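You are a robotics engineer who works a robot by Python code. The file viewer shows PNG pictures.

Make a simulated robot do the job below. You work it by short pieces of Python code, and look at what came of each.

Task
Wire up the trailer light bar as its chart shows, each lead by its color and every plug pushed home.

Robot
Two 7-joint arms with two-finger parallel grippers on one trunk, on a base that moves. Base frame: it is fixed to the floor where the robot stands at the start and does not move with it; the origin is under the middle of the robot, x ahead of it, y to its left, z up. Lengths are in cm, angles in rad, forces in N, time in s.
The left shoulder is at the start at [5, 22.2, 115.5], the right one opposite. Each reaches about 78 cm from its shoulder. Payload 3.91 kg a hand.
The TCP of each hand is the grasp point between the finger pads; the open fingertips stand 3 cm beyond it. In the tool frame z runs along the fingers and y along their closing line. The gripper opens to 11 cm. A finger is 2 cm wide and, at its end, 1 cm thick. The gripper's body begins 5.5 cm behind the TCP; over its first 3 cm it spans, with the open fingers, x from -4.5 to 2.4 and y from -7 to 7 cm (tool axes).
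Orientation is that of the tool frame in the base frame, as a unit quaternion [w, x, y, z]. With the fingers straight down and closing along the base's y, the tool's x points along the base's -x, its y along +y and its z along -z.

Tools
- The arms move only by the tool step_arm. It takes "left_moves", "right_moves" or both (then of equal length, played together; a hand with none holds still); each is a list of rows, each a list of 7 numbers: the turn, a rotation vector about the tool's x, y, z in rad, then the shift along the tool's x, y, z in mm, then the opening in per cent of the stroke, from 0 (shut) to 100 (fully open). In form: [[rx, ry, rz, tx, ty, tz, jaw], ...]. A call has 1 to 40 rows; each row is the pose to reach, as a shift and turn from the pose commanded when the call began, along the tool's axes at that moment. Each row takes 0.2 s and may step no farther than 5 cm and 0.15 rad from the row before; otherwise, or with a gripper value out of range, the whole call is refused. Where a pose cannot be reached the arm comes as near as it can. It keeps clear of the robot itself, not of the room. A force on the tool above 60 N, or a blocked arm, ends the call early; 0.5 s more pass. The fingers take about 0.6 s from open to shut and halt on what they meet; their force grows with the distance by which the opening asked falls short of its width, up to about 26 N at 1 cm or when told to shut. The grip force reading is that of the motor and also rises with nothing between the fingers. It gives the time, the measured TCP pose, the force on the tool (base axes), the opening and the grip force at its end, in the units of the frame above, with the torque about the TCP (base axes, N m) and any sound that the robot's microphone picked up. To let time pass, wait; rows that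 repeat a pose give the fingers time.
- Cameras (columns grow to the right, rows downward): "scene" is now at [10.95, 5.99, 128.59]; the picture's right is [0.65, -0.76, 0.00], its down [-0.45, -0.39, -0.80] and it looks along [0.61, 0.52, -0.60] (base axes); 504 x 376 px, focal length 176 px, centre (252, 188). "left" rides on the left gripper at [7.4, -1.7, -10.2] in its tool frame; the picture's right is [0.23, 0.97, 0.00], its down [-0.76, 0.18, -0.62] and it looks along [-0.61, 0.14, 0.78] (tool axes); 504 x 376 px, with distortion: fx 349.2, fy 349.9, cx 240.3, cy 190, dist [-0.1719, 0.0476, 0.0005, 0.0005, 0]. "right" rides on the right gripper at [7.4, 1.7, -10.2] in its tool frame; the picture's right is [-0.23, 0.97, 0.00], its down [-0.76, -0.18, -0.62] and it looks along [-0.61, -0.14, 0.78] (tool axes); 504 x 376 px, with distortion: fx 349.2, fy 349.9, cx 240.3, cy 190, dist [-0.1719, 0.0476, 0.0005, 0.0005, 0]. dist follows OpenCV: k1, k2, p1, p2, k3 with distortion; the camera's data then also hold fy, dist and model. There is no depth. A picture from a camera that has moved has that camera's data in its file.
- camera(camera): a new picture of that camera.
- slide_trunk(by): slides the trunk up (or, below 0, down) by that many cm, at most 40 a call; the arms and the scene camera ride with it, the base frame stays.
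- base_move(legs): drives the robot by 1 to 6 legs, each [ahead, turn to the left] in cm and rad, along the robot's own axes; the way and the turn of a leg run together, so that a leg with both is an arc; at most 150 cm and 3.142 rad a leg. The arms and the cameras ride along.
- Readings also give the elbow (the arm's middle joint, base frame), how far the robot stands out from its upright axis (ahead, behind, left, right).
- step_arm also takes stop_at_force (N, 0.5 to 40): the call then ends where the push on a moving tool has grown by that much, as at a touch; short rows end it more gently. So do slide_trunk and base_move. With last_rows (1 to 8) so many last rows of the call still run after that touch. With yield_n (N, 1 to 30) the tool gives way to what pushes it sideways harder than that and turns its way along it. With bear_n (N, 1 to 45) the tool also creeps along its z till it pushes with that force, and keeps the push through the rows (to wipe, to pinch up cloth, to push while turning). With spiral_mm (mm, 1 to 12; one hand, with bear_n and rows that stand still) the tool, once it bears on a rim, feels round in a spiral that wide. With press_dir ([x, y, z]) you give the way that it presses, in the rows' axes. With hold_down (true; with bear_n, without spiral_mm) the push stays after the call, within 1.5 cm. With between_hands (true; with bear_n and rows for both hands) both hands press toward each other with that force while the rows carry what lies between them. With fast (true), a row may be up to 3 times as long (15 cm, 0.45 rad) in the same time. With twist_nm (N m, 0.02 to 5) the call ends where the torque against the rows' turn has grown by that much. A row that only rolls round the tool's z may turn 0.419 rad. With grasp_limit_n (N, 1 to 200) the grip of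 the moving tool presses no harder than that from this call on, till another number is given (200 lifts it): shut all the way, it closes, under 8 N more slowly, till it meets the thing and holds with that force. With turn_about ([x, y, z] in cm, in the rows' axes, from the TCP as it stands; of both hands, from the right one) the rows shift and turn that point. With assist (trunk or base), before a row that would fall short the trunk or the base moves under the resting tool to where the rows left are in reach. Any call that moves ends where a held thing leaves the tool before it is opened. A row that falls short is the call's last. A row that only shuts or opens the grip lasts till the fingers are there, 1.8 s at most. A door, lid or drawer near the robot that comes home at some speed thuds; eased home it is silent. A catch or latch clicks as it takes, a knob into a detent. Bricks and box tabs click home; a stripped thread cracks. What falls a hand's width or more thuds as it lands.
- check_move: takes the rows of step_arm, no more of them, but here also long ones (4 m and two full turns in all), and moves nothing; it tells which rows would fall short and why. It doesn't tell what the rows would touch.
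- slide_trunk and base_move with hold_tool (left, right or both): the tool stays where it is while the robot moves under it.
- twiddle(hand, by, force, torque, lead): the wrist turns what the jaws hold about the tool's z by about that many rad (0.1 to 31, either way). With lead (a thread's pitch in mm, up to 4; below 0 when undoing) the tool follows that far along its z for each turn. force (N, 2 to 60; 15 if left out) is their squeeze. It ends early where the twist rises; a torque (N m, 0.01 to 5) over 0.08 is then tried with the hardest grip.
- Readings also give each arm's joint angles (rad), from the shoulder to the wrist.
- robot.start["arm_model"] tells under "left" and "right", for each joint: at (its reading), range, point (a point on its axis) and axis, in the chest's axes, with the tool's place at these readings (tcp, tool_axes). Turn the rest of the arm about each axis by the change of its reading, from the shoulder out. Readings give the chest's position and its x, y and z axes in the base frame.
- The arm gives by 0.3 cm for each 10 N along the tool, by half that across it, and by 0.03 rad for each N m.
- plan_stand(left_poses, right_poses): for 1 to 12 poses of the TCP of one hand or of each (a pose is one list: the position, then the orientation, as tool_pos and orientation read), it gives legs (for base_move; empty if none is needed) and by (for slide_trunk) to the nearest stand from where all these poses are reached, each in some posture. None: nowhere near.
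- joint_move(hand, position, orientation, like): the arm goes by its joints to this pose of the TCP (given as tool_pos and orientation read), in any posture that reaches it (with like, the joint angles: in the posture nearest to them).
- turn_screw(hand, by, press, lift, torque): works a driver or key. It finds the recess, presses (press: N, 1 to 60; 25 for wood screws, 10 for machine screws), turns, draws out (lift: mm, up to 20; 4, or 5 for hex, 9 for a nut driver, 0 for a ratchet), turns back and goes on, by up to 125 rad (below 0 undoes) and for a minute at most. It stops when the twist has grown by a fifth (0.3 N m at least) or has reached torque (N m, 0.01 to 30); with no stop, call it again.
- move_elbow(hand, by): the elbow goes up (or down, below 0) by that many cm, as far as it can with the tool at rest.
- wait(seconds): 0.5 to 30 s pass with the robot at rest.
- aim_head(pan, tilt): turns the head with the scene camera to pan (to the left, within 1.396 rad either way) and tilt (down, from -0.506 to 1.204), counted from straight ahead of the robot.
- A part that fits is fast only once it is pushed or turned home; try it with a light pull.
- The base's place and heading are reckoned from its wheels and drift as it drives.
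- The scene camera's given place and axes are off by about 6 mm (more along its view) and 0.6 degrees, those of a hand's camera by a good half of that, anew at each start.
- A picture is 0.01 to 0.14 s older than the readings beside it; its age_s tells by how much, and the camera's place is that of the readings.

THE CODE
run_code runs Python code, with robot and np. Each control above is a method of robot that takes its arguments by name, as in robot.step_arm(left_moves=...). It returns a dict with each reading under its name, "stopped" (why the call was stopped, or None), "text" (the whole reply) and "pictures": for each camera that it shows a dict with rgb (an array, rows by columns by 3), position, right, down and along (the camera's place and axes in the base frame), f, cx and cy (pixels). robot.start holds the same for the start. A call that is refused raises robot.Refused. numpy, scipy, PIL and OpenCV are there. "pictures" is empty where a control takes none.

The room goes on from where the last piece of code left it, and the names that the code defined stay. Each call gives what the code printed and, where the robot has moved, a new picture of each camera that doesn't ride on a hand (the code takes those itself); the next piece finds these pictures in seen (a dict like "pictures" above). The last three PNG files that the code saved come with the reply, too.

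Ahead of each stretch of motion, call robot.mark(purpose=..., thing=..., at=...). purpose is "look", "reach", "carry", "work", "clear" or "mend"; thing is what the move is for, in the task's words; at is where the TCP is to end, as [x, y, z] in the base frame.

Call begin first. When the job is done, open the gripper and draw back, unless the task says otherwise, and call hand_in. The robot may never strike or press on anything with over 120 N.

Request:
begin()

```text
The code runs in /workdir/runs/start0.
clock: 0.0
left_tool_pos: [30.4, 37.15, 113.42]
left_orientation: [0.001, -0.001, 1.0, 0.0]
left_wrist_force: [0.3, -1.1, -0.3]
left_wrist_torque: [-0.01, 0.03, -0.02]
left_grip_width: 11.0
left_finger_force: 0.0
left_joint angles: [0.213, 2.039, 0.112, 2.046, 2.133, -1.642, 0.473]
left_elbow: [3.85, 48.71, 129.22]
right_tool_pos: [33.67, 5.89, 121.03]
right_orientation: [0.0, 0.0, 1.0, 0.0]
right_wrist_force: [-0.4, 0.4, 0.0]
right_wrist_torque: [0.02, -0.05, -0.01]
right_grip_width: 10.98
right_finger_force: 0.1
right_joint angles: [2.065, 0.026, -1.3, 1.417, 2.042, -1.894, 1.539]
right_elbow: [30.76, -21.27, 129.93]
trunk travel left (down, up): [-39.7, 8.6]
robot x, y, heading: [-0.14, 0.26, -0.002]
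stands out: [38.7, 29.3, 55.9, 29.3]
chest position: [-0.06, 0.03, 115.51]
chest axes: [[1.0, 0.0, 0.0], [0.0, 1.0, 0.0], [0.0, 0.0, 1.0]]
head pan, tilt: [0.71, 0.642]
at 0 s; pictures: scene
```

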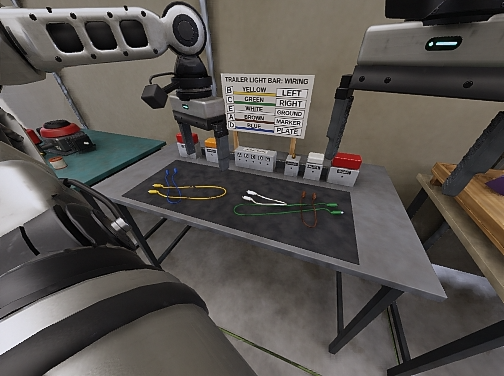

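```python
from PIL import Image
import cv2
print(robot.start.keys())
print(robot.start['text'] if 'text' in robot.start else '')
p=robot.start['pictures']['scene']
print({k:v for k,v in p.items() if k!='rgb'})
def save(rgb,name,box=None,s=3):
    im=Image.fromarray(np.asarray(rgb).astype(np.uint8))
    if box: im=im.crop(box)
    im=im.resize((int(im.width*s),int(im.height*s)),Image.LANCZOS); im.save(name)
save(p['rgb'],'a.png',(130,60,390,250),5)
for c in ['left','right']:
    r=robot.camera(camera=c); q=r['pictures'][c]; print({k:v for k,v in q.items() if k!='rgb'})
    save(q['rgb'],c+'.png',s=2)
print(robot.start['arm_model'])
```

```text
dict_keys(['stopped', 'text', 'clock', 'left_tool_pos', 'left_orientation', 'left_wrist_force', 'left_wrist_torque', 'left_grip_width', 'left_finger_force', 'left_joint angles', 'left_elbow', 'right_tool_pos', 'right_orientation', 'right_wrist_force', 'right_wrist_torque', 'right_grip_width', 'right_finger_force', 'right_joint angles', 'right_elbow', 'trunk travel left (down, up)', 'robot x, y, heading', 'stands out', 'chest position', 'chest axes', 'head pan, tilt', 'pictures', 'arm_model'])
clock: 0.0
left_tool_pos: [30.4, 37.15, 113.42]
left_orientation: [0.001, -0.001, 1.0, 0.0]
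left_wrist_force: [0.3, -1.1, -0.3]
left_wrist_torque: [-0.01, 0.03, -0.02]
left_grip_width: 11.0
left_finger_force: 0.0
left_joint angles: [0.213, 2.039, 0.112, 2.046, 2.133, -1.642, 0.473]
left_elbow: [3.85, 48.71, 129.22]
right_tool_pos: [33.67, 5.89, 121.03]
right_orientation: [0.0, 0.0, 1.0, 0.0]
right_wrist_force: [-0.4, 0.4, 0.0]
right_wrist_torque: [0.02, -0.05, -0.01]
right_grip_width: 10.98
right_finger_force: 0.1
right_joint angles: [2.065, 0.026, -1.3, 1.417, 2.042, -1.894, 1.539]
right_elbow: [30.76, -21.27, 129.93]
trunk travel left (down, up): [-39.7, 8.6]
robot x, y, heading: [-0.14, 0.26, -0.002]
stands out: [38.7, 29.3, 55.9, 29.3]
chest position: [-0.06, 0.03, 115.51]
chest axes: [[1.0, 0.0, 0.0], [0.0, 1.0, 0.0], [0.0, 0.0, 1.0]]
head pan, tilt: [0.71, 0.642]
{'position': array([ 10.95,   5.99, 128.59]), 'right': array([ 0.6525, -0.7578,  0.    ]), 'down': array([-0.4536, -0.3906, -0.8011]), 'along': array([ 0.6071,  0.5227, -0.5985]), 'f': 176.1, 'cx': 252.0, 'cy': 188.0, 'age_s': 0.027}
{'position': array([ 23.01,  35.31, 123.61]), 'right': array([-2.286e-01,  9.736e-01, -2.000e-04]), 'down': array([0.7605, 0.1786, 0.6243]), 'along': array([ 0.6079,  0.1425, -0.7812]), 'f': 349.2, 'cx': 240.3, 'cy': 190.0, 'fy': 349.9, 'dist': array([-0.1719,  0.0476,  0.0005,  0.0005,  0.    ]), 'model': 'radial', 'age_s': 0.033}
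{'position': array([ 26.26,   7.61, 131.19]), 'right': array([ 0.2285,  0.9735, -0.0011]), 'down': array([ 0.7616, -0.1781,  0.6231]), 'along': array([ 0.6065, -0.1432, -0.7821]), 'f': 349.2, 'cx': 240.3, 'cy': 190.0, 'fy': 349.9, 'dist': array([-0.1719,  0.0476,  0.0005,  0.0005,  0.    ]), 'model': 'radial', 'age_s': 0.045}
{'left': {'at': [0.2131, 2.03837, 0.11153, 2.045, 2.13297, -1.64183, 0.47264], 'range': [[-1.15192, 2.96706], [-0.40143, 2.56563], [-2.56563, 2.56563], [0.03491, 2.51327], [-2.86234, 2.86234], [-2.00713, 2.00713], [-3.00197, 3.00197]], 'point': [[5.0, 15.78, 0.0], [5.0, 22.22, 0.0], [4.15, 30.19, 3.93], [4.06, 48.69, 13.73], [12.95, 46.06, 15.46], [30.36, 37.21, 16.87], [30.37, 37.21, 11.37]], 'axis': [[0.0, -1.0, 0.0], [0.9774, 0.0, 0.2115], [0.0953, -0.8926, -0.4406], [0.2963, 0.448, -0.8435], [-0.889, 0.4522, -0.0722], [-0.4533, -0.8914, -0.0008], [-0.0014, -0.0002, 1.0]], 'slides': [False, False, False, False, False, False, False], 'tcp': [30.39, 37.21, -2.13], 'tool_axes': [[-1.0, -0.0021, -0.0014], [-0.0021, 1.0, 0.0001], [0.0014, 0.0002, -1.0]]}, 'right': {'at': [2.0649, 0.02618, -1.29957, 1.41738, 2.04186, -1.89351, 1.53886], 'range': [[-1.15192, 2.96706], [-0.40143, 2.56563], [-2.56563, 2.56563], [0.03491, 2.51327], [-2.86234, 2.86234], [-2.00713, 2.00713], [-3.00197, 3.00197]], 'point': [[5.0, -15.78, 0.0], [5.0, -22.22, 0.0], [12.86, -22.46, 4.23], [30.98, -21.08, 14.61], [33.04, -12.69, 18.39], [33.64, 5.88, 24.61], [33.64, 5.88, 19.11]], 'axis': [[0.0, -1.0, 0.0], [0.4743, 0.0, -0.8804], [0.8801, -0.0261, 0.4742], [-0.4631, -0.2677, 0.8449], [0.0308, 0.9478, 0.3173], [0.9995, -0.0327, 0.0004], [0.0004, 0.0001, -1.0]], 'slides': [False, False, False, False, False, False, False], 'tcp': [33.65, 5.88, 5.61], 'tool_axes': [[-1.0, 0.0007, -0.0004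], [0.0007, 1.0, 0.0001], [0.0004, 0.0001, -1.0]]}}
at 0 s; pictures: a.png, left.png, right.png
```

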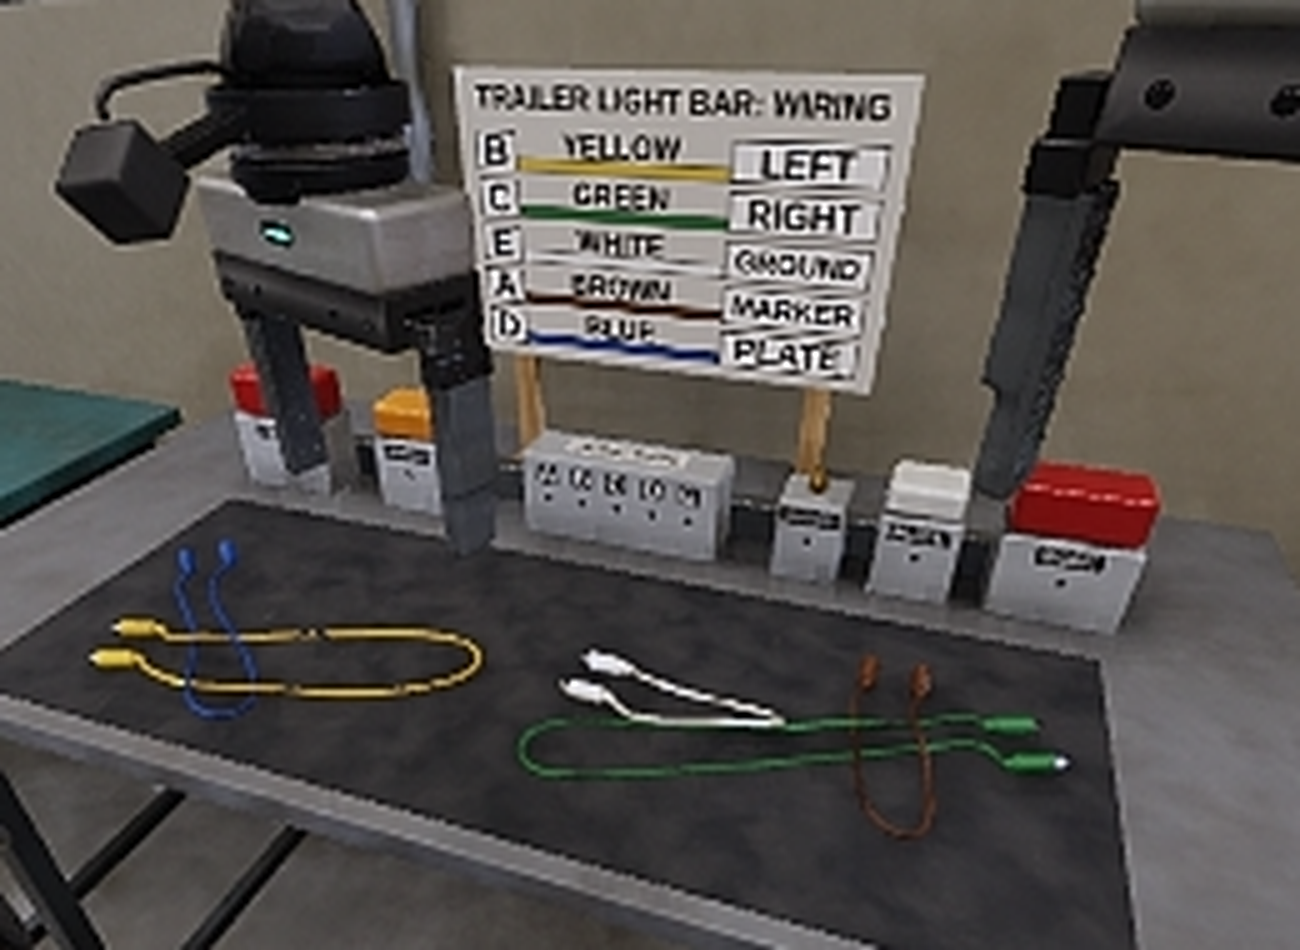

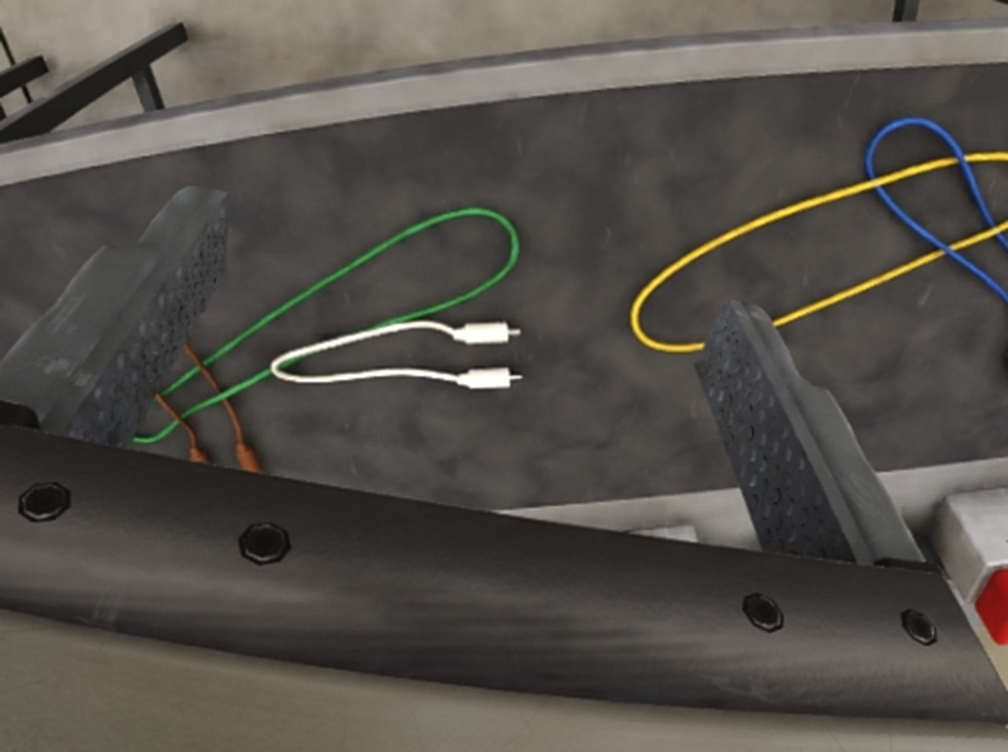

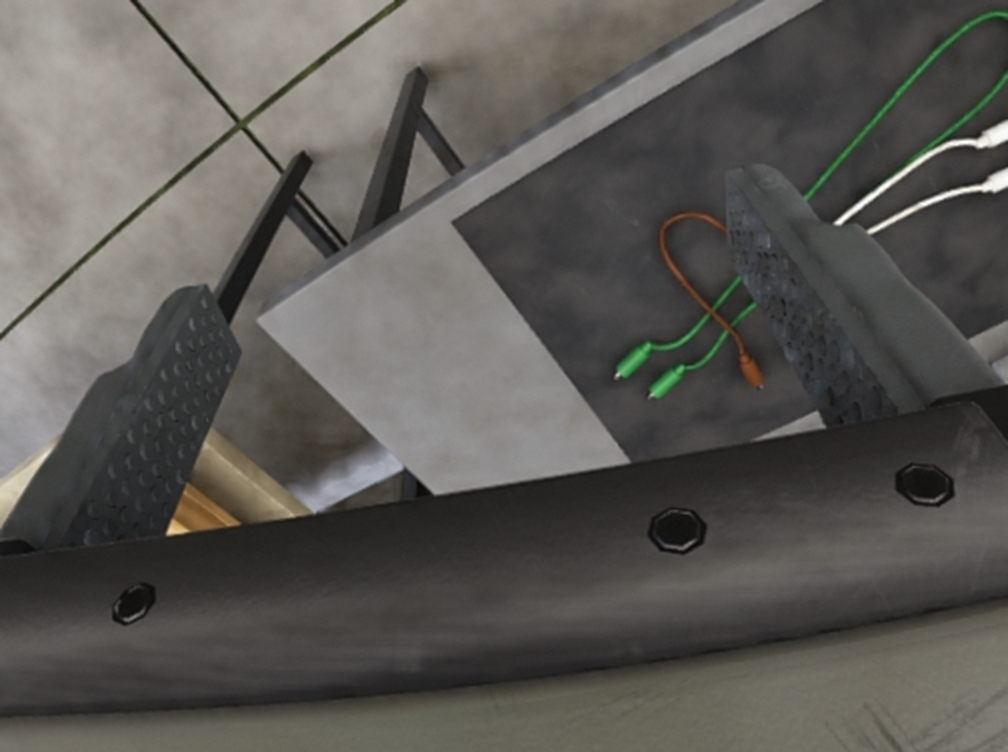

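```python
from scipy.spatial.transform import Rotation as Rot
np.set_printoptions(precision=3,suppress=True)
def ray(p,u,v):
    if 'dist' in p:
        K=np.array([[p['f'],0,p['cx']],[0,p['fy'],p['cy']],[0,0,1]])
        xy=cv2.undistortPointsIter(np.array([[[u,v]]],float),K,np.array(p['dist']),None,None,(3,50,1e-9))[0,0]
    else: xy=((u-p['cx'])/p['f'],(v-p['cy'])/p['f'])
    d=xy[0]*np.array(p['right'])+xy[1]*np.array(p['down'])+np.array(p['along'])
    return np.array(p['position'],float),d/np.linalg.norm(d)
def proj(p,X):
    X=np.atleast_2d(np.array(X,float))-p['position']
    c=np.stack([X@p['right'],X@p['down'],X@p['along']],1)
    x=c[:,0]/c[:,2];y=c[:,1]/c[:,2]
    if 'dist' in p:
        k1,k2,p1,p2,k3=p['dist'];r2=x*x+y*y;g=1+k1*r2+k2*r2**2+k3*r2**3
        x,y=x*g+2*p1*x*y+p2*(r2+2*x*x),y*g+p1*(r2+2*y*y)+2*p2*x*y
    return np.squeeze(np.stack([p['cx']+p['f']*x,p['cy']+p.get('fy',p['f'])*y],1))
def tri(*obs):
    A=np.zeros((3,3));b=np.zeros(3);rs=[ray(*o) for o in obs]
    for o,d in rs:
        M=np.eye(3)-np.outer(d,d);A+=M;b+=M@o
    X=np.linalg.solve(A,b)
    return X,[round(float(np.linalg.norm(np.cross(X-o,d))),2) for o,d in rs]
def onz(p,u,v,z):
    o,d=ray(p,u,v);return o+d*(z-o[2])/d[2]
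S0=robot.start['pictures']['scene'];L0=robot.camera(camera='left')['pictures']['left'];R0=robot.camera(camera='right')['pictures']['right']
def s5(x,y): return (S0,130+x/5-0.5,60+y/5-0.5)
def h2(p,x,y): return (p,x/2-.5,y/2-.5)
print('white near',tri(s5(584,690),h2(L0,485,333)))
print('white far',tri(s5(604,662),h2(L0,488,378)))
print('green near',tri(s5(1030,763),h2(R0,633,362)))
print('green far',tri(s5(1012,724),h2(R0,666,383)))
print('brown r',tri(s5(920,680),h2(R0,751,372)))
print('green loop',tri(s5(520,750),h2(L0,515,240)))
print('yellow loop',tri(s5(481,657),h2(L0,635,320)))
print('corner',tri((S0,446,297),h2(R0,258,319)))
print('mat corner',tri((S0,359,264),h2(R0,453,221)))
```

```text
white near (array([48.928, 41.605, 85.147]), [0.03, 0.03])
white far (array([52.531, 42.69 , 85.211]), [0.0, 0.0])
green near (array([61.578, 12.124, 86.687]), [0.38, 0.38])
green far (array([63.929, 14.462, 87.237]), [0.3, 0.3])
brown r (array([64.762, 21.615, 86.846]), [0.3, 0.3])
green loop (array([42.585, 42.153, 83.191]), [0.12, 0.12])
yellow loop (array([46.423, 51.188, 84.638]), [0.52, 0.52])
corner (array([ 50.162, -15.082,  87.721]), [0.35, 0.35])
mat corner (array([46.008,  1.153, 87.683]), [0.23, 0.23])
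at 0 s; pictures: none, as the robot has not moved
```

```python
def topview(p,z,x0,x1,y0,y1,s=8,name='top.png',T=None,grid=10):
    xs=np.arange(x1,x0,-1/s);ys=np.arange(y1,y0,-1/s)
    X,Y=np.meshgrid(xs,ys,indexing='ij');P=np.stack([X.ravel(),Y.ravel(),np.full(X.size,z)],1)
    if T is not None: P=T(P)
    uv=proj(p,P).reshape(X.shape+(2,)).astype(np.float32)
    c=(P-p['position']); cs=(c@p['along'])/np.linalg.norm(c,axis=1)
    uv[(cs<(0.65 if 'dist' in p else 0.1)).reshape(X.shape)]=-10
    im=cv2.remap(np.asarray(p['rgb']).astype(np.uint8),uv[...,0],uv[...,1],cv2.INTER_CUBIC)
    ov=im.copy()
    for x in range(int(np.ceil(x0/grid))*grid,int(x1)+1,grid):
        r=int((x1-x)*s);cv2.line(ov,(0,r),(im.shape[1],r),(0,255,255),1);cv2.putText(im,str(x),(2,r-2),0,.45,(255,0,255),1);cv2.putText(ov,str(x),(2,r-2),0,.45,(255,0,255),1)
    for y in range(int(np.ceil(y0/grid))*grid,int(y1)+1,grid):
        c=int((y1-y)*s);cv2.line(ov,(c,0),(c,im.shape[0]),(0,255,255),1);cv2.putText(im,str(y),(c+2,12),0,.45,(255,0,255),1);cv2.putText(ov,str(y),(c+2,12),0,.45,(255,0,255),1)
    im=cv2.addWeighted(im,.75,ov,.25,0)
    Image.fromarray(im).save(name)
topview(S0,85,0,110,-30,120,8)
for n,(u,v) in dict(corner=(446,297),matNR=(359,264),matFR=(350,192),matFL=(176,160),matNL=(123,195),tabNL=(91,188),barL=(179,156),barR=(353,186),boxL=(235.5,166),boxR=(273,171.5)).items(): print(n,onz(S0,u,v,85))
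```

```text
corner [ 52.581 -16.073  85.   ]
matNR [48.242  1.082 85.   ]
matFR [78.8   12.501 85.   ]
matFL [47.739 90.358 85.   ]
matNL [18.632 79.45  85.   ]
tabNL [11.718 94.519 85.   ]
barL [51.279 93.358 85.   ]
barR [83.907 12.832 85.   ]
boxL [63.654 62.181 85.   ]
boxR [71.526 45.041 85.   ]
at 0 s; pictures: top.png
```

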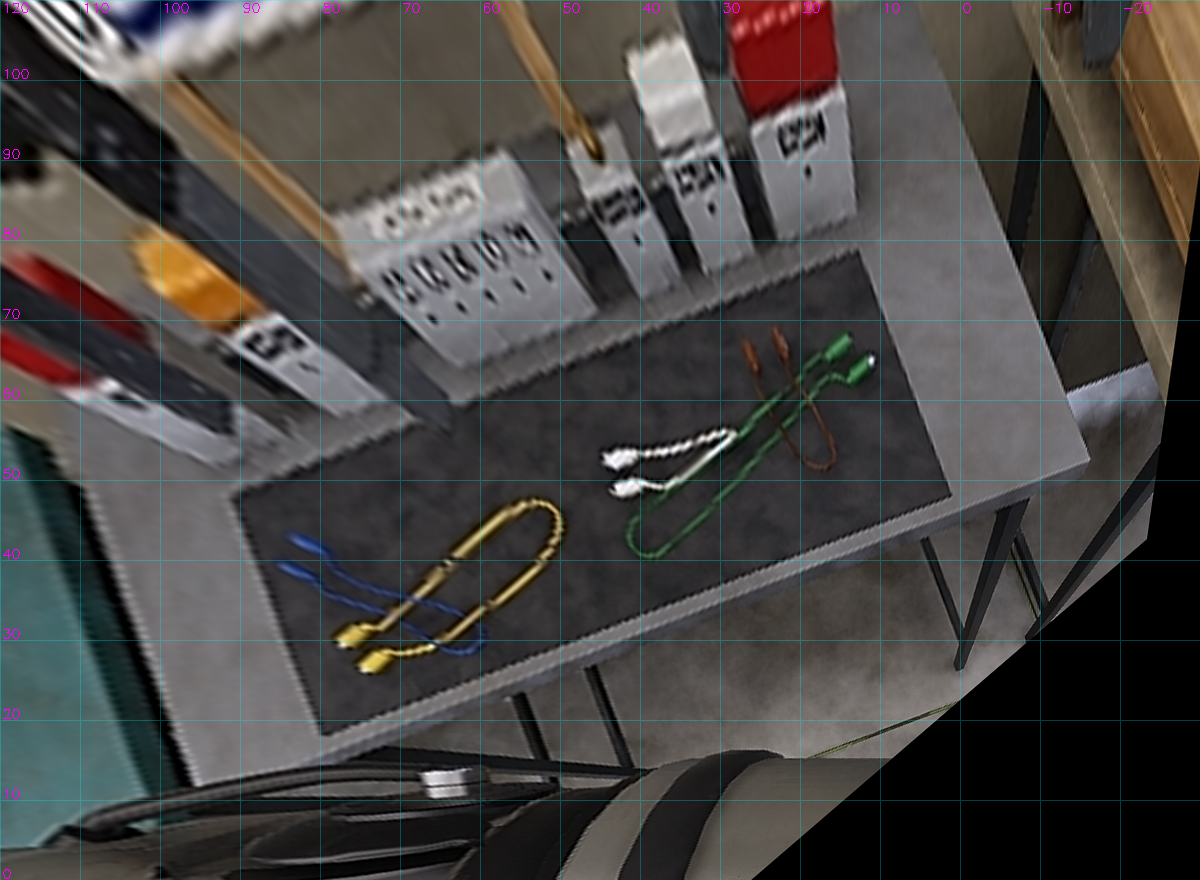

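```python
th=0.365;n=np.array([np.cos(th),np.sin(th),0]);t=np.array([-np.sin(th),np.cos(th),0])
def nt(P): return np.array([P@n,P@t-25.5,P[2]])
for nm,(u,v) in dict(footR=(331,353),footL=(160,262)).items(): print(nm,nt(onz(S0,u,v,0)))
def onplane(p,u,v,nn,d0):
    o,d=ray(p,u,v);return o+d*(d0-o@nn)/(d@nn)
for nm,(x,y) in dict(marker=(408,474),s1=(548,497),s2=(582,503),s3=(616,509),s4=(652,516),s5=(688,522),gnd=(808,541),plate=(914,558),right=(1061,583),rtop=(1080,500),boxtop=(620,462)).items(): print(nm,nt(onplane(*s5(x,y),n,82.3)))
for nm,(x,y) in dict(b1=(186,560),b2=(228,552),y1=(135,628),y2=(115,658),w1=(604,662),w2=(584,690),br1=(869,670),br2=(920,680),g1=(1012,724),g2=(1030,763)).items(): print(nm,nt(onz(*s5(x,y),85.5)))
def Rq(q): return Rot.from_quat([q[1],q[2],q[3],q[0]]).as_matrix()
def qR(R):
    q=Rot.from_matrix(R).as_quat();return [q[3],q[0],q[1],q[2]]
RD=np.diag([-1.,1,-1])
def Rtool(yaw,tilt): return Rot.from_euler('z',yaw).as_matrix()@Rot.from_euler('y',-tilt).as_matrix()@RD
print(Rtool(0,0.35))
def row(p0,R0_,p,R,jaw): return list(Rot.from_matrix(R0_.T@R).as_rotvec())+list(10*R0_.T@(np.array(p)-p0))+[jaw]
st=robot.start
def chk(hand,poses,st):
    p0=np.array(st[hand+'_tool_pos']);Ra=Rq(st[hand+'_orientation'])
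    rows=[[float(a) for a in row(p0,Ra,p,R,50)] for p,R in poses]
    return robot.check_move(**{hand+'_moves':rows})['text']
save(L0['rgb'],'a.png',(400,40,504,170),7)
save(L0['rgb'],'b.png',(60,130,280,250),5)
```

```text
footR [ 48.408 -56.282   0.   ]
footL [59.11  69.387  0.   ]
marker [82.3   23.443 88.813]
s1 [82.3    8.011 88.929]
s2 [82.3    4.483 88.912]
s3 [82.3    1.034 88.894]
s4 [82.3   -2.539 88.809]
s5 [82.3   -6.028 88.828]
gnd [ 82.3   -17.079  88.991]
plate [ 82.3   -26.168  89.103]
right [ 82.3   -37.876  89.116]
rtop [ 82.3   -37.127  96.596]
boxtop [82.3    0.659 93.762]
b1 [65.236 37.621 85.5  ]
b2 [67.759 34.895 85.5  ]
y1 [55.    33.985 85.5  ]
y2 [51.209 32.427 85.5  ]
w1 [63.966 -4.504 85.5  ]
w2 [60.198 -4.269 85.5  ]
br1 [ 70.062 -24.424  85.5  ]
br2 [ 70.134 -28.284  85.5  ]
g1 [ 67.162 -34.965  85.5  ]
g2 [ 63.321 -36.123  85.5  ]
[[-0.939  0.     0.343]
 [ 0.     1.     0.   ]
 [-0.343  0.    -0.939]]
at 0 s; pictures: a.png, b.png
```

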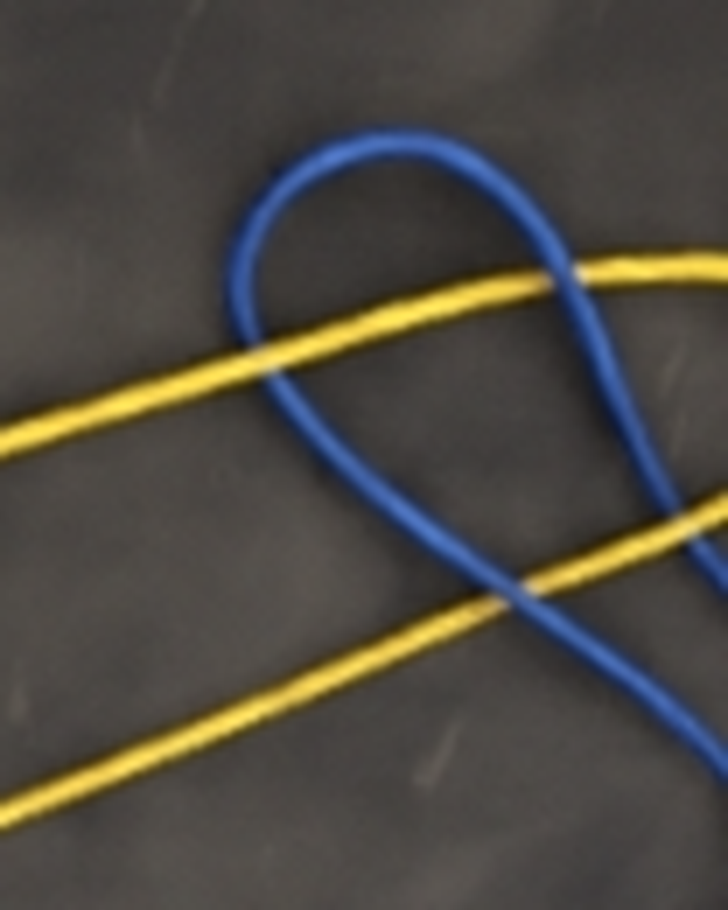

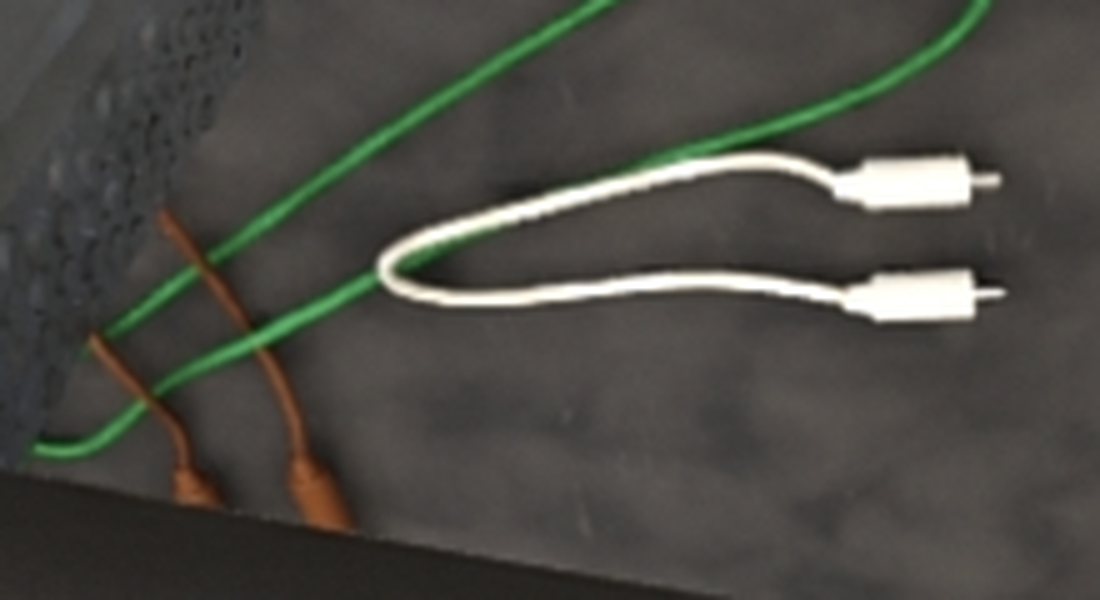

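```python
AM=robot.start['arm_model']
def fk(hand,q,pts=False):
    m=AM[hand];R=np.eye(3);p=np.zeros(3);P=[];A=[]
    for i in range(7):
        a=np.array(m['axis'][i]);a=a/np.linalg.norm(a);c=np.array(m['point'][i])
        P.append(R@c+p);A.append(R@a)
        Ri=Rot.from_rotvec(a*(q[i]-m['at'][i])).as_matrix()
        p=p+R@(c-Ri@c);R=R@Ri
    tp=R@np.array(m['tcp'])+p;tR=R@np.array(m['tool_axes']).T
    return (tp,tR,np.array(P),np.array(A)) if pts else (tp,tR)
def ik(hand,p,R,q0,it=60):
    q=np.array(q0,float);rg=np.array(AM[hand]['range'])
    for _ in range(it):
        tp,tR,P,A=fk(hand,q,True)
        e=np.r_[(p-tp)/30,Rot.from_matrix(R@tR.T).as_rotvec()]
        if np.linalg.norm(e)<1e-4:break
        J=np.r_[np.cross(A,tp-P).T/30,A.T]
        dq=J.T@np.linalg.solve(J@J.T+1e-3*np.eye(6),e);dq*=min(1,0.2/np.abs(dq).max())
        q=np.clip(q+dq,rg[:,0]+.03,rg[:,1]-.03)
    return q,np.linalg.norm(e)
for D in (20,):
  for hand,L in dict(left=[((47.7,34.9,88),.7),((60,-2.5,92),0),((60,8,92),0),((60,38,92),0),((31,32,88),1.55),((35,34,88),1.55)],right=[((50,-24,88),0),((44,-5,88),1.2),((60,8,92),0),((60,-6,92),0),((60,-38,92),0),((43,-36,88),-1.4)]).items():
    for p,yaw in L:
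        print(hand,p,yaw,chk(hand,[(p,Rtool(yaw,.35))],st))
```

```text
left (47.7, 34.9, 88) 0.7 every row is in reach
left (60, -2.5, 92) 0 left hand would fall short: row 1 (row 1: joint 1, 2 at its end (1 is at the shoulder); short by 21.5 cm and 0.14 rad; another posture of the arm reaches the last pose; with assist the robot looks for a place from which the rows are in reach)
left (60, 8, 92) 0 left hand would fall short: row 1 (row 1: joint 1, 2 at its end (1 is at the shoulder); short by 12.9 cm and 0.087 rad; another posture of the arm reaches the last pose; with assist the robot looks for a place from which the rows are in reach)
left (60, 38, 92) 0 every row is in reach
left (31, 32, 88) 1.55 every row is in reach
left (35, 34, 88) 1.55 every row is in reach
right (50, -24, 88) 0 every row is in reach
right (44, -5, 88) 1.2 every row is in reach
right (60, 8, 92) 0 every row is in reach
right (60, -6, 92) 0 every row is in reach
right (60, -38, 92) 0 every row is in reach
right (43, -36, 88) -1.4 every row is in reach
at 0 s; pictures: scene
```

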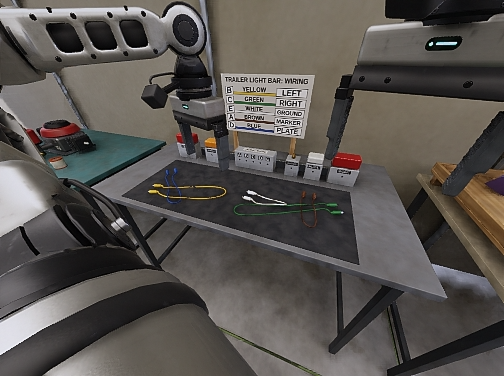

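```python
from scipy.optimize import least_squares
def sim(legs,x=-.14,y=.26,h=-.002):
    for d,a in legs:
        c=d*np.sinc(a/2/np.pi);x+=c*np.cos(h+a/2);y+=c*np.sin(h+a/2);h+=a
    return np.array([x,y,h])
G=20*n+26*t
f=lambda v:[[6,v[0]],[v[1],0],[6,th+.002-v[0]]]
v=least_squares(lambda v:sim(f(v))[:2]-G[:2],[1.4,20]).x
legs=[[float(a) for a in l] for l in f(v)];print(legs)
Rz=Rot.from_euler('z',th).as_matrix()
robot.mark(purpose='reach',thing='trailer light bar and its leads',at=[float(a) for a in G+Rz@np.array(st['right_tool_pos'])])
r=robot.base_move(legs=legs);print(r['text'])
S1=r['pictures'].get('scene')
r=robot.aim_head(pan=0,tilt=0.66);print(r['text']);st=r
```

```text
[[6.0, 1.482901741388229], [23.03642489127497, 0.0], [6.0, -1.115901741388229]]
clock: 8.5
left_tool_pos: [25.23, 77.29, 113.33]
left_orientation: [0.0, -0.183, 0.983, 0.0]
left_wrist_force: [-0.7, -0.3, 0.2]
left_wrist_torque: [0.01, -0.01, 0.02]
left_grip_width: 11.0
left_finger_force: 0.1
left_joint angles: [0.209, 2.04, 0.115, 2.044, 2.135, -1.641, 0.473]
left_elbow: [-3.45, 78.54, 129.3]
right_tool_pos: [39.53, 49.26, 120.99]
right_orientation: [0.0, -0.182, 0.983, 0.0]
right_wrist_force: [-0.1, -0.4, 0.7]
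right_wrist_torque: [0.0, 0.02, -0.01]
right_grip_width: 10.98
right_finger_force: 0.1
right_joint angles: [2.065, 0.028, -1.299, 1.419, 2.042, -1.894, 1.539]
right_elbow: [46.77, 23.21, 130.02]
trunk travel left (down, up): [-39.7, 8.6]
robot x, y, heading: [9.96, 31.75, 0.364]
stands out: [38.7, 29.3, 55.9, 29.3]
chest position: [10.17, 31.85, 115.49]
chest axes: [[0.934, 0.3573, 0.0], [-0.3573, 0.934, 0.0001], [0.0, -0.0001, 1.0]]
head pan, tilt: [0.71, 0.642]
clock: 10.0
left_tool_pos: [25.23, 77.3, 113.32]
left_orientation: [0.001, -0.182, 0.983, 0.0]
left_wrist_force: [0.3, 0.1, 0.4]
left_wrist_torque: [-0.02, -0.02, -0.03]
left_grip_width: 11.0
left_finger_force: 0.0
left_joint angles: [0.211, 2.04, 0.113, 2.044, 2.135, -1.642, 0.473]
left_elbow: [-3.36, 78.63, 129.21]
right_tool_pos: [39.54, 49.26, 120.99]
right_orientation: [0.0, -0.182, 0.983, 0.0]
right_wrist_force: [0.6, -0.1, -0.4]
right_wrist_torque: [0.03, 0.0, -0.04]
right_grip_width: 10.98
right_finger_force: 0.1
right_joint angles: [2.063, 0.028, -1.299, 1.421, 2.042, -1.894, 1.539]
right_elbow: [46.77, 23.21, 130.02]
trunk travel left (down, up): [-39.7, 8.6]
robot x, y, heading: [9.96, 31.75, 0.364]
stands out: [38.7, 29.3, 55.9, 29.3]
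chest position: [10.17, 31.86, 115.49]
chest axes: [[0.9341, 0.3571, 0.0], [-0.3571, 0.9341, 0.0], [0.0, 0.0, 1.0]]
head pan, tilt: [0.0, 0.661]
at 10 s; pictures: scene
```

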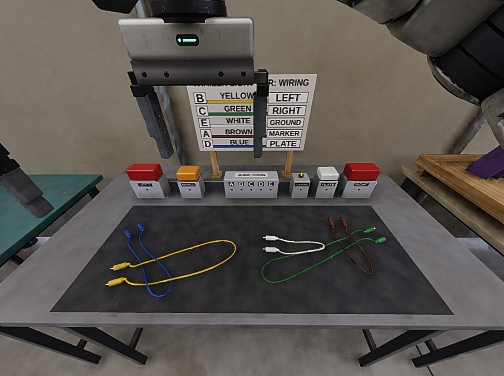

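```python
O=np.array([10.0,31.8,0]);RW=Rot.from_euler('z',0.365).as_matrix()
def toW(P): return RW.T@(np.array(P,float)-O)
def toB(P): return [float(a) for a in RW@np.array(P,float)+O]
def picW(p):
    q=dict(p);q['position']=toW(p['position'])
    for k in('right','down','along'):q[k]=RW.T@np.array(p[k])
    return q
def pose(h,s=None):
    s=s or st;return toW(s[h+'_tool_pos']),RW.T@Rq(s[h+'_orientation'])
PIC={}
def cam(c,name=None):
    r=robot.camera(camera=c);q=picW(r['pictures'][c]);q['cam']=c
    if c!='scene': q['tool']=pose(c,r if c+'_tool_pos' in r else None)
    if name:PIC[name]=q
    return q
S2=cam('scene','S2');L2=cam('left','L2');R2=cam('right','R2')
print(robot.camera(camera='left').keys())
for p in(S2,L2,R2):print(p['position'],p['along'])
save(S2['rgb'],'a.png',(95,140,405,310),5)
save(L2['rgb'],'b.png',s=2);save(R2['rgb'],'c.png',s=2)
```

```text
dict_keys(['stopped', 'text', 'taken', 'pictures'])
[ 13.247  -0.127 128.41 ] [ 0.789 -0.    -0.614]
[ 23.158  35.278 123.51 ] [ 0.608  0.142 -0.781]
[ 26.373   7.383 131.14 ] [ 0.607 -0.143 -0.782]
at 10 s; pictures: a.png, b.png, c.png
```

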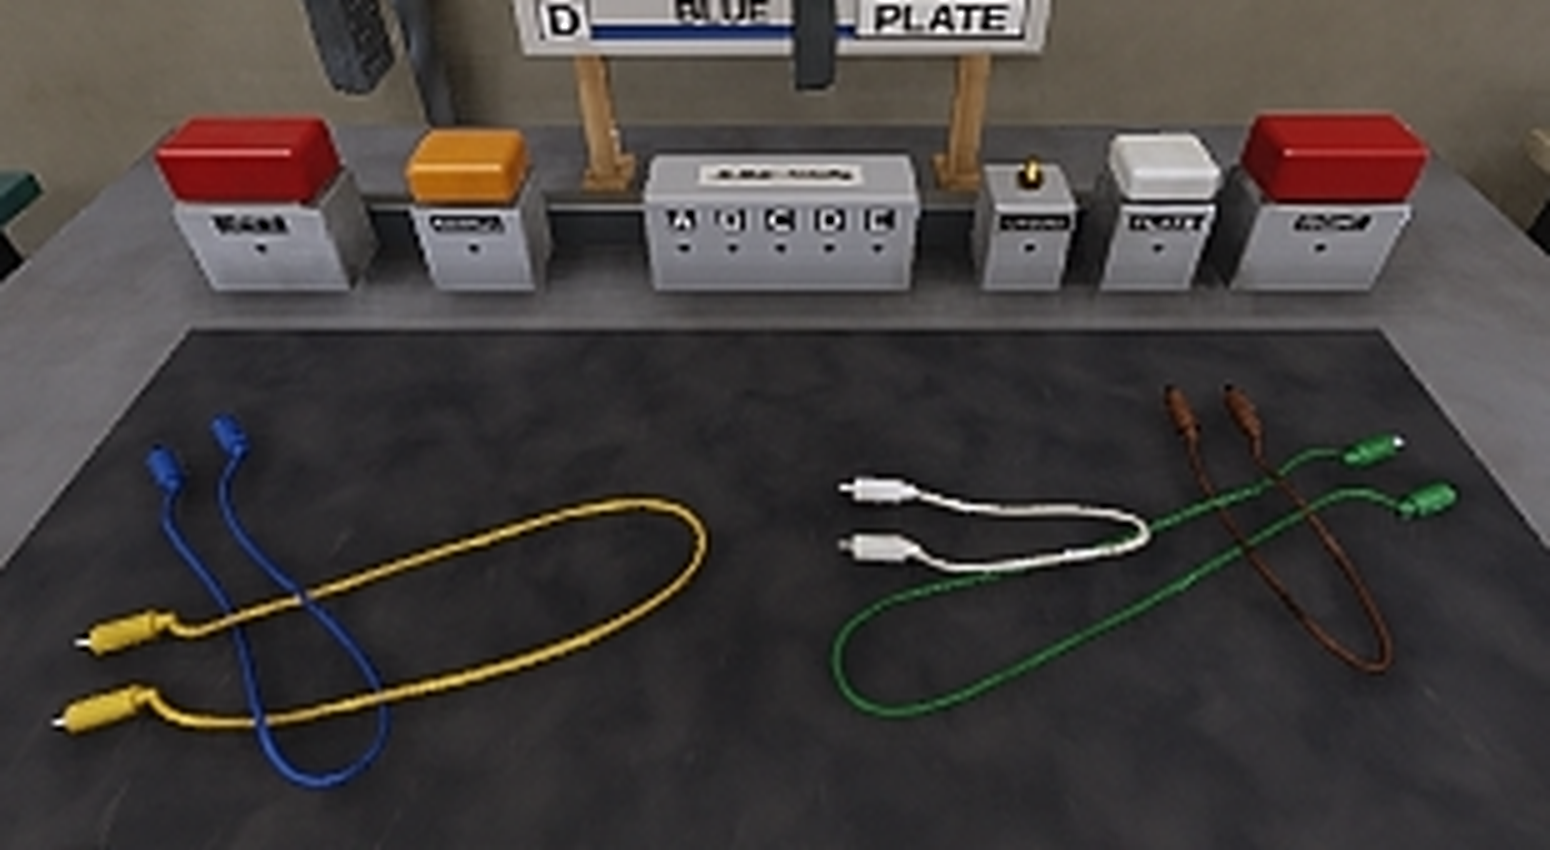

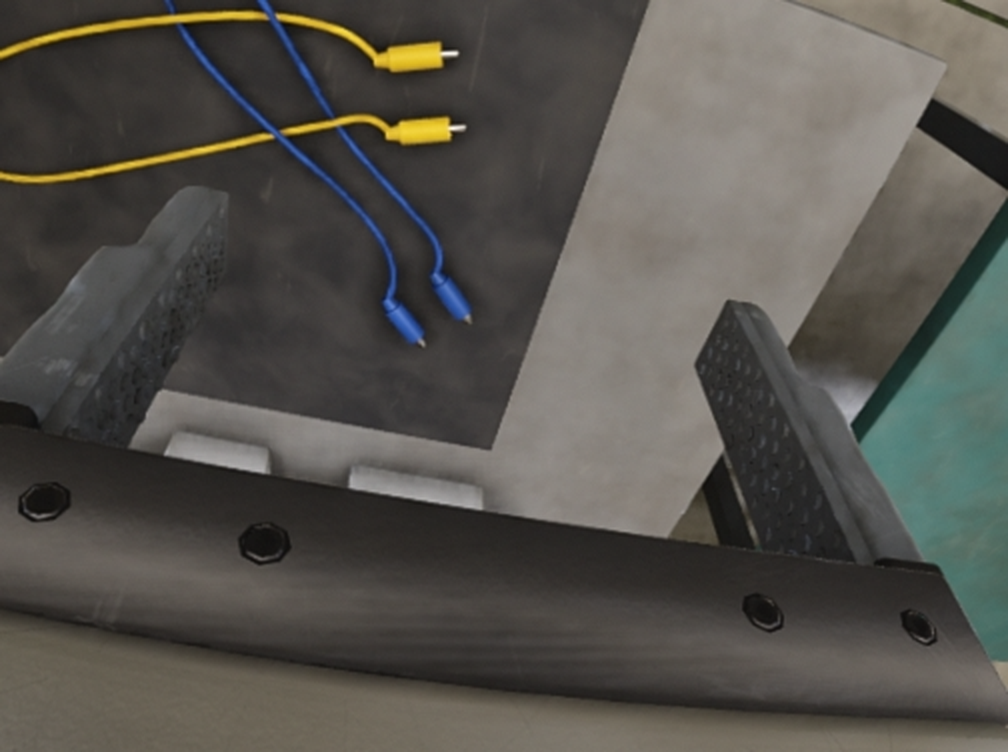

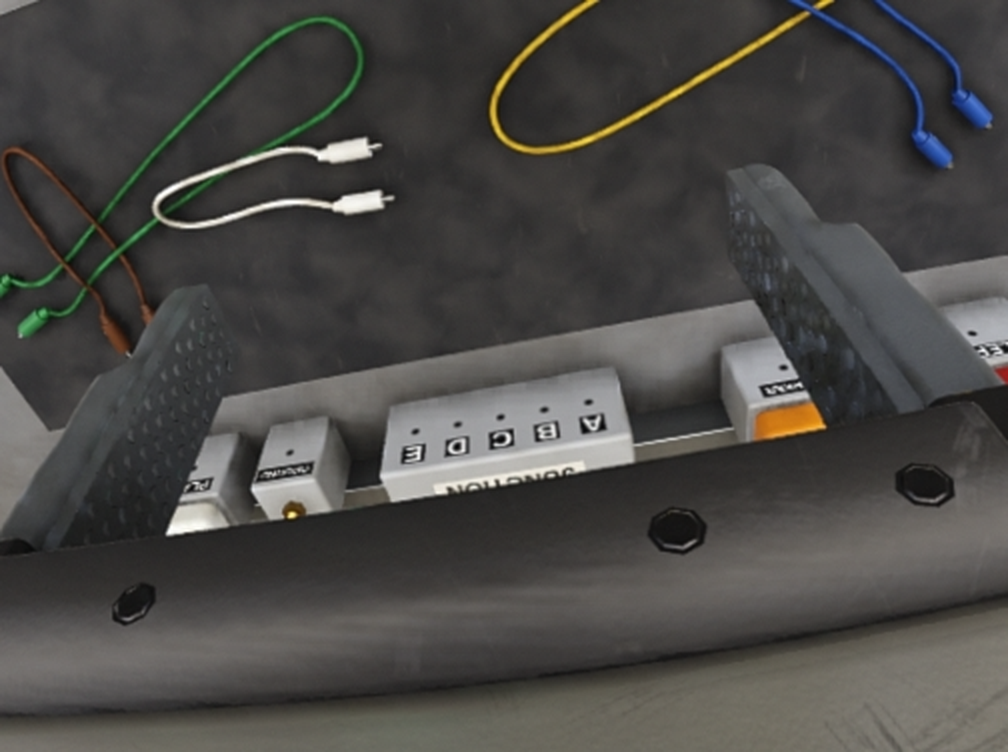

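```python
def s5(x,y): return (S2,95+x/5-0.5,140+y/5-0.5)
print('y1',tri(s5(122,633),h2(L2,426,130)))
print('y2',tri(s5(100,709),h2(L2,416,57)))
print('b1',tri(s5(163,466),h2(L2,453,298)),tri(h2(R2,973,110),h2(L2,453,298)))
print('b2',tri(s5(229,433),h2(L2,406,322)),tri(h2(R2,934,149),h2(L2,406,322)))
print('w1',tri(s5(878,489),h2(R2,361,202)),tri(h2(picW(L0),488,378),h2(R2,361,202)))
print('w2',tri(s5(878,547),h2(R2,348,150)),tri(h2(picW(L0),485,333),h2(R2,348,150)))
def blob(p,u,v,r=4):
    g=np.asarray(p['rgb']).astype(float).mean(2)
    for _ in range(3):
        u0,v0=int(round(u)),int(round(v));w=g[v0-r:v0+r+1,u0-r:u0+r+1]
        Y,X=np.mgrid[v0-r:v0+r+1,u0-r:u0+r+1];m=(X-u)**2+(Y-v)**2<=r*r
        bg=np.percentile(w[m],65);d=np.clip(bg-w-.25*(bg-w[m].min()),0,None)*m
        u,v=(d*X).sum()/d.sum(),(d*Y).sum()/d.sum()
    return p,u,v
for nm,a,b in [('A',(683,248),(589,401)),('B',(732,248),(545,409)),('C',(780,248),(500,417)),('D',(829,248),(457,424)),('E',(877,248),(415,431)),('G',(1029,248),(290,452)),('M',(474,248),(783,367)),('L',(261,248),(972,333))]:
    print(nm,tri(blob(*s5(*a),2),blob(*h2(R2,*b),4)))
topview(S2,85.5,20,70,-48,48,14,grid=5)
save(R2['rgb'],'b.png',(0,130,140,290),6);save(R2['rgb'],'c.png',(340,70,504,230),6)
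```

```text
y1 (array([37.137, 35.105, 83.463]), [0.22, 0.22])
y2 (array([33.129, 33.758, 83.636]), [0.26, 0.26])
b1 (array([48.087, 39.051, 83.368]), [0.18, 0.18]) (array([47.11 , 38.917, 84.062]), [0.3, 0.3])
b2 (array([50.779, 36.278, 83.299]), [0.18, 0.18]) (array([49.65 , 36.198, 84.103]), [0.31, 0.31])
w1 (array([43.507, -5.108, 87.423]), [0.09, 0.09]) (array([44.297, -5.41 , 84.707]), [0.41, 0.41])
w2 (array([39.814, -4.779, 87.473]), [0.12, 0.12]) (array([40.419, -5.091, 84.66 ]), [0.38, 0.38])
A (array([63.126,  7.365, 89.1  ]), [0.08, 0.08])
B (array([63.076,  3.825, 89.108]), [0.06, 0.06])
C (array([62.772,  0.352, 89.382]), [0.02, 0.02])
D (array([62.636, -3.138, 89.518]), [0.01, 0.01])
E (array([62.444, -6.591, 89.666]), [0.02, 0.02])
G (array([ 61.828, -17.222,  90.251]), [0.1, 0.1])
M (array([63.795, 23.02 , 88.473]), [0.25, 0.25])
L (array([63.906, 38.833, 88.44 ]), [0.34, 0.34])
at 10 s; pictures: top.png, b.png, c.png
```

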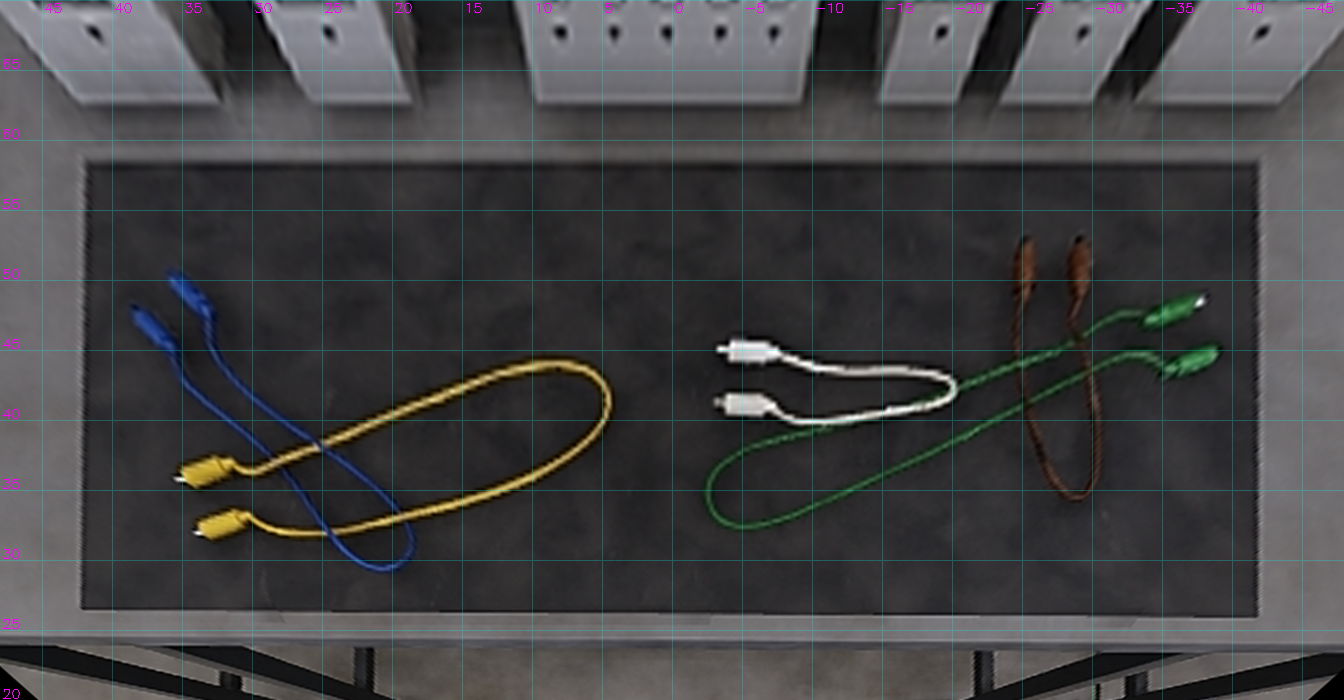

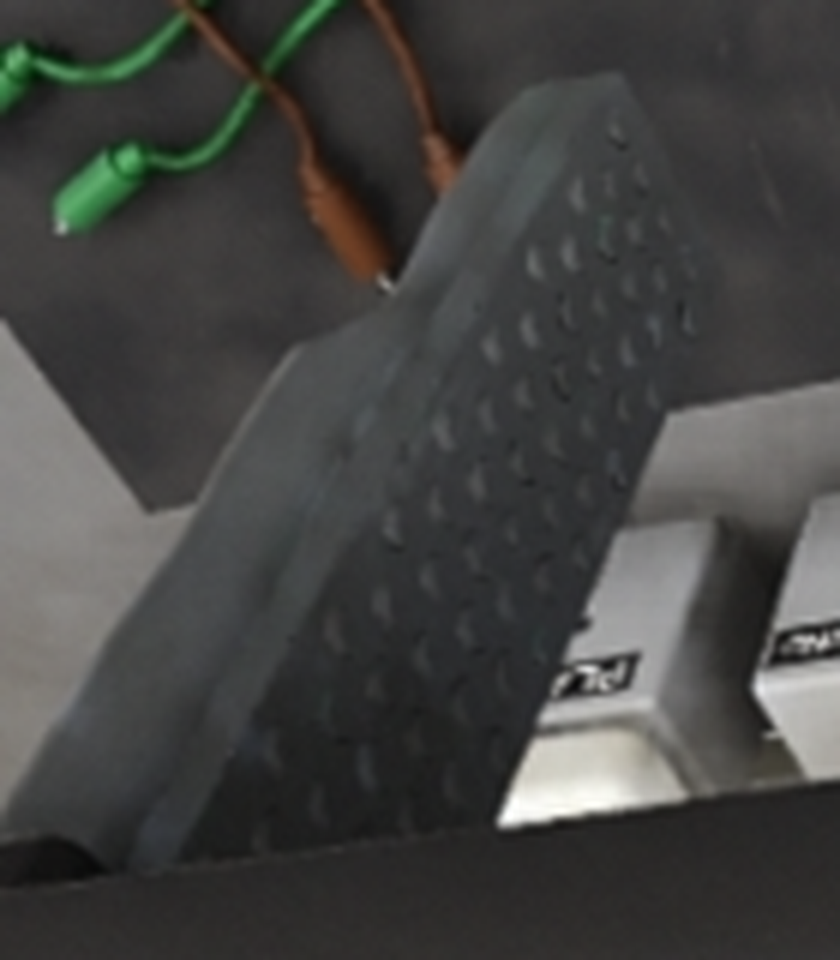

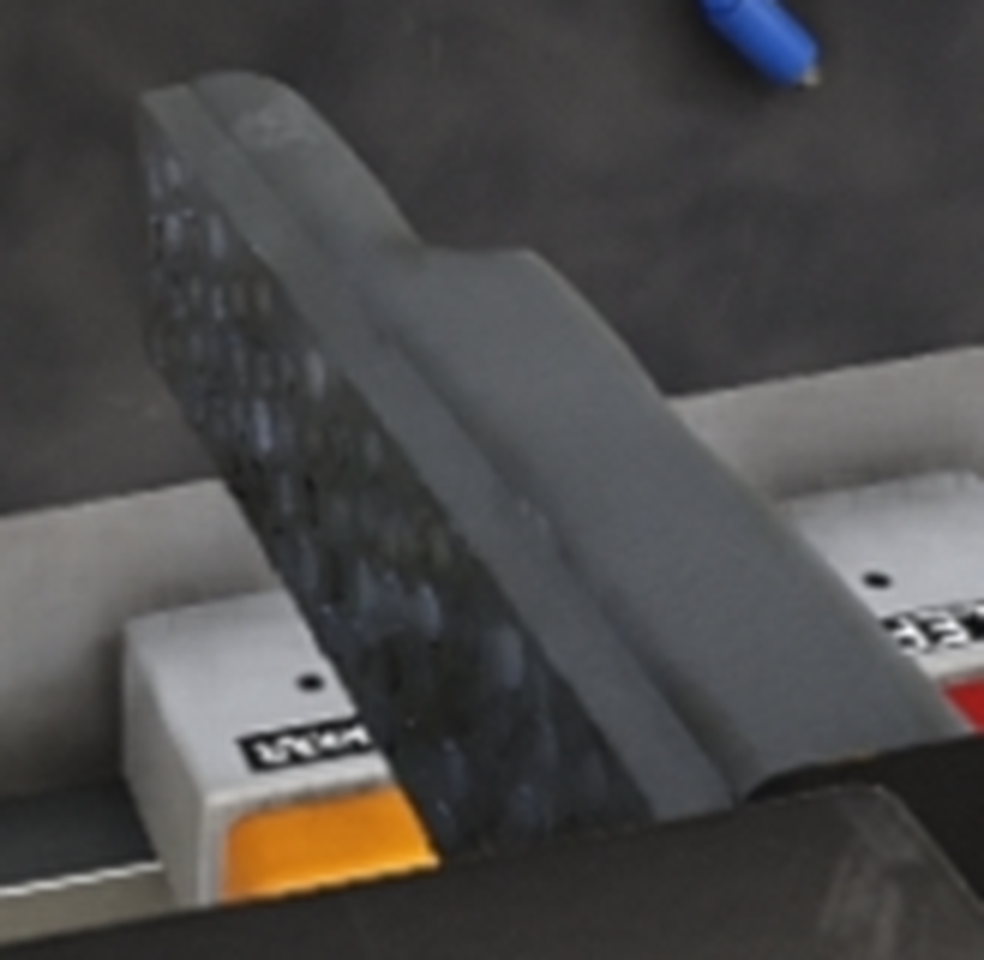

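```python
def zoom(p,box,s=8,pts=None,gain=1.0,tick=10):
    x0,y0,x1,y1=[int(a) for a in box]
    a=np.asarray(Image.fromarray(np.asarray(p['rgb']).astype(np.uint8)).crop((x0,y0,x1,y1)).resize(((x1-x0)*s,(y1-y0)*s),Image.BICUBIC)).astype(float)
    a=np.ascontiguousarray(np.clip(a*gain,0,255).astype(np.uint8))
    for u in range(-(-x0//tick)*tick,x1,tick):
        c=int((u-x0+.5)*s);cv2.line(a,(c,0),(c,8),(0,255,255),1);cv2.putText(a,str(u),(c-12,20),0,.4,(0,255,255),1)
        for v in range(-(-y0//tick)*tick,y1,tick): cv2.circle(a,(c,int((v-y0+.5)*s)),1,(0,255,255),-1)
    for v in range(-(-y0//tick)*tick,y1,tick):
        c=int((v-y0+.5)*s);cv2.line(a,(0,c),(8,c),(0,255,255),1);cv2.putText(a,str(v),(10,c+4),0,.4,(0,255,255),1)
    if pts is not None:
        for u,v in np.atleast_2d(pts): cv2.circle(a,(int((u-x0+.5)*s),int((v-y0+.5)*s)),1,(255,0,255),-1)
    return a
def sheet(ims,name,cols=2):
    h=max(i.shape[0] for i in ims);w=max(i.shape[1] for i in ims);rows=-(-len(ims)//cols)
    A=np.zeros((rows*(h+4),cols*(w+4),3),np.uint8)
    for k,i in enumerate(ims):A[(k//cols)*(h+4):(k//cols)*(h+4)+i.shape[0],(k%cols)*(w+4):(k%cols)*(w+4)+i.shape[1]]=i
    Image.fromarray(A).save(name)
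def seg(a,b,n=15): return np.linspace(a,b,n)
def fing(p,w):
    tp,tR=p['tool'];P=[]
    for sg in(1,-1):
        y=sg*w/2;P+=[seg([1,y,3],[-1,y,3]),seg([1,y,3],[1,y,0]),seg([-1,y,3],[-1,y,0]),seg([1,y,3],[1,y+sg,3],8)]
    return proj(p,np.concatenate(P)@tR.T+tp)
sheet([zoom(L2,(60,80,140,150),8,fing(L2,11),1.8),zoom(L2,(330,140,410,210),8,fing(L2,11),1.5),zoom(R2,(60,130,140,200),8,fing(R2,11),1.8),zoom(R2,(340,70,420,140),8,fing(R2,11),1.8)],'a.png')
for p in(L2,R2):
    tp,tR=p['tool'];print(tR.T@(p['position']-tp),tR.T@p['right'],tR.T@p['down'],tR.T@p['along'])
```

```text
[  7.292  -1.784 -10.204] [ 0.228  0.974 -0.   ] [-0.762  0.178 -0.623] [-0.606  0.142  0.782]
[  7.452   1.626 -10.15 ] [-0.23   0.973  0.001] [-0.761 -0.179 -0.624] [-0.607 -0.144  0.782]
at 10 s; pictures: a.png
```

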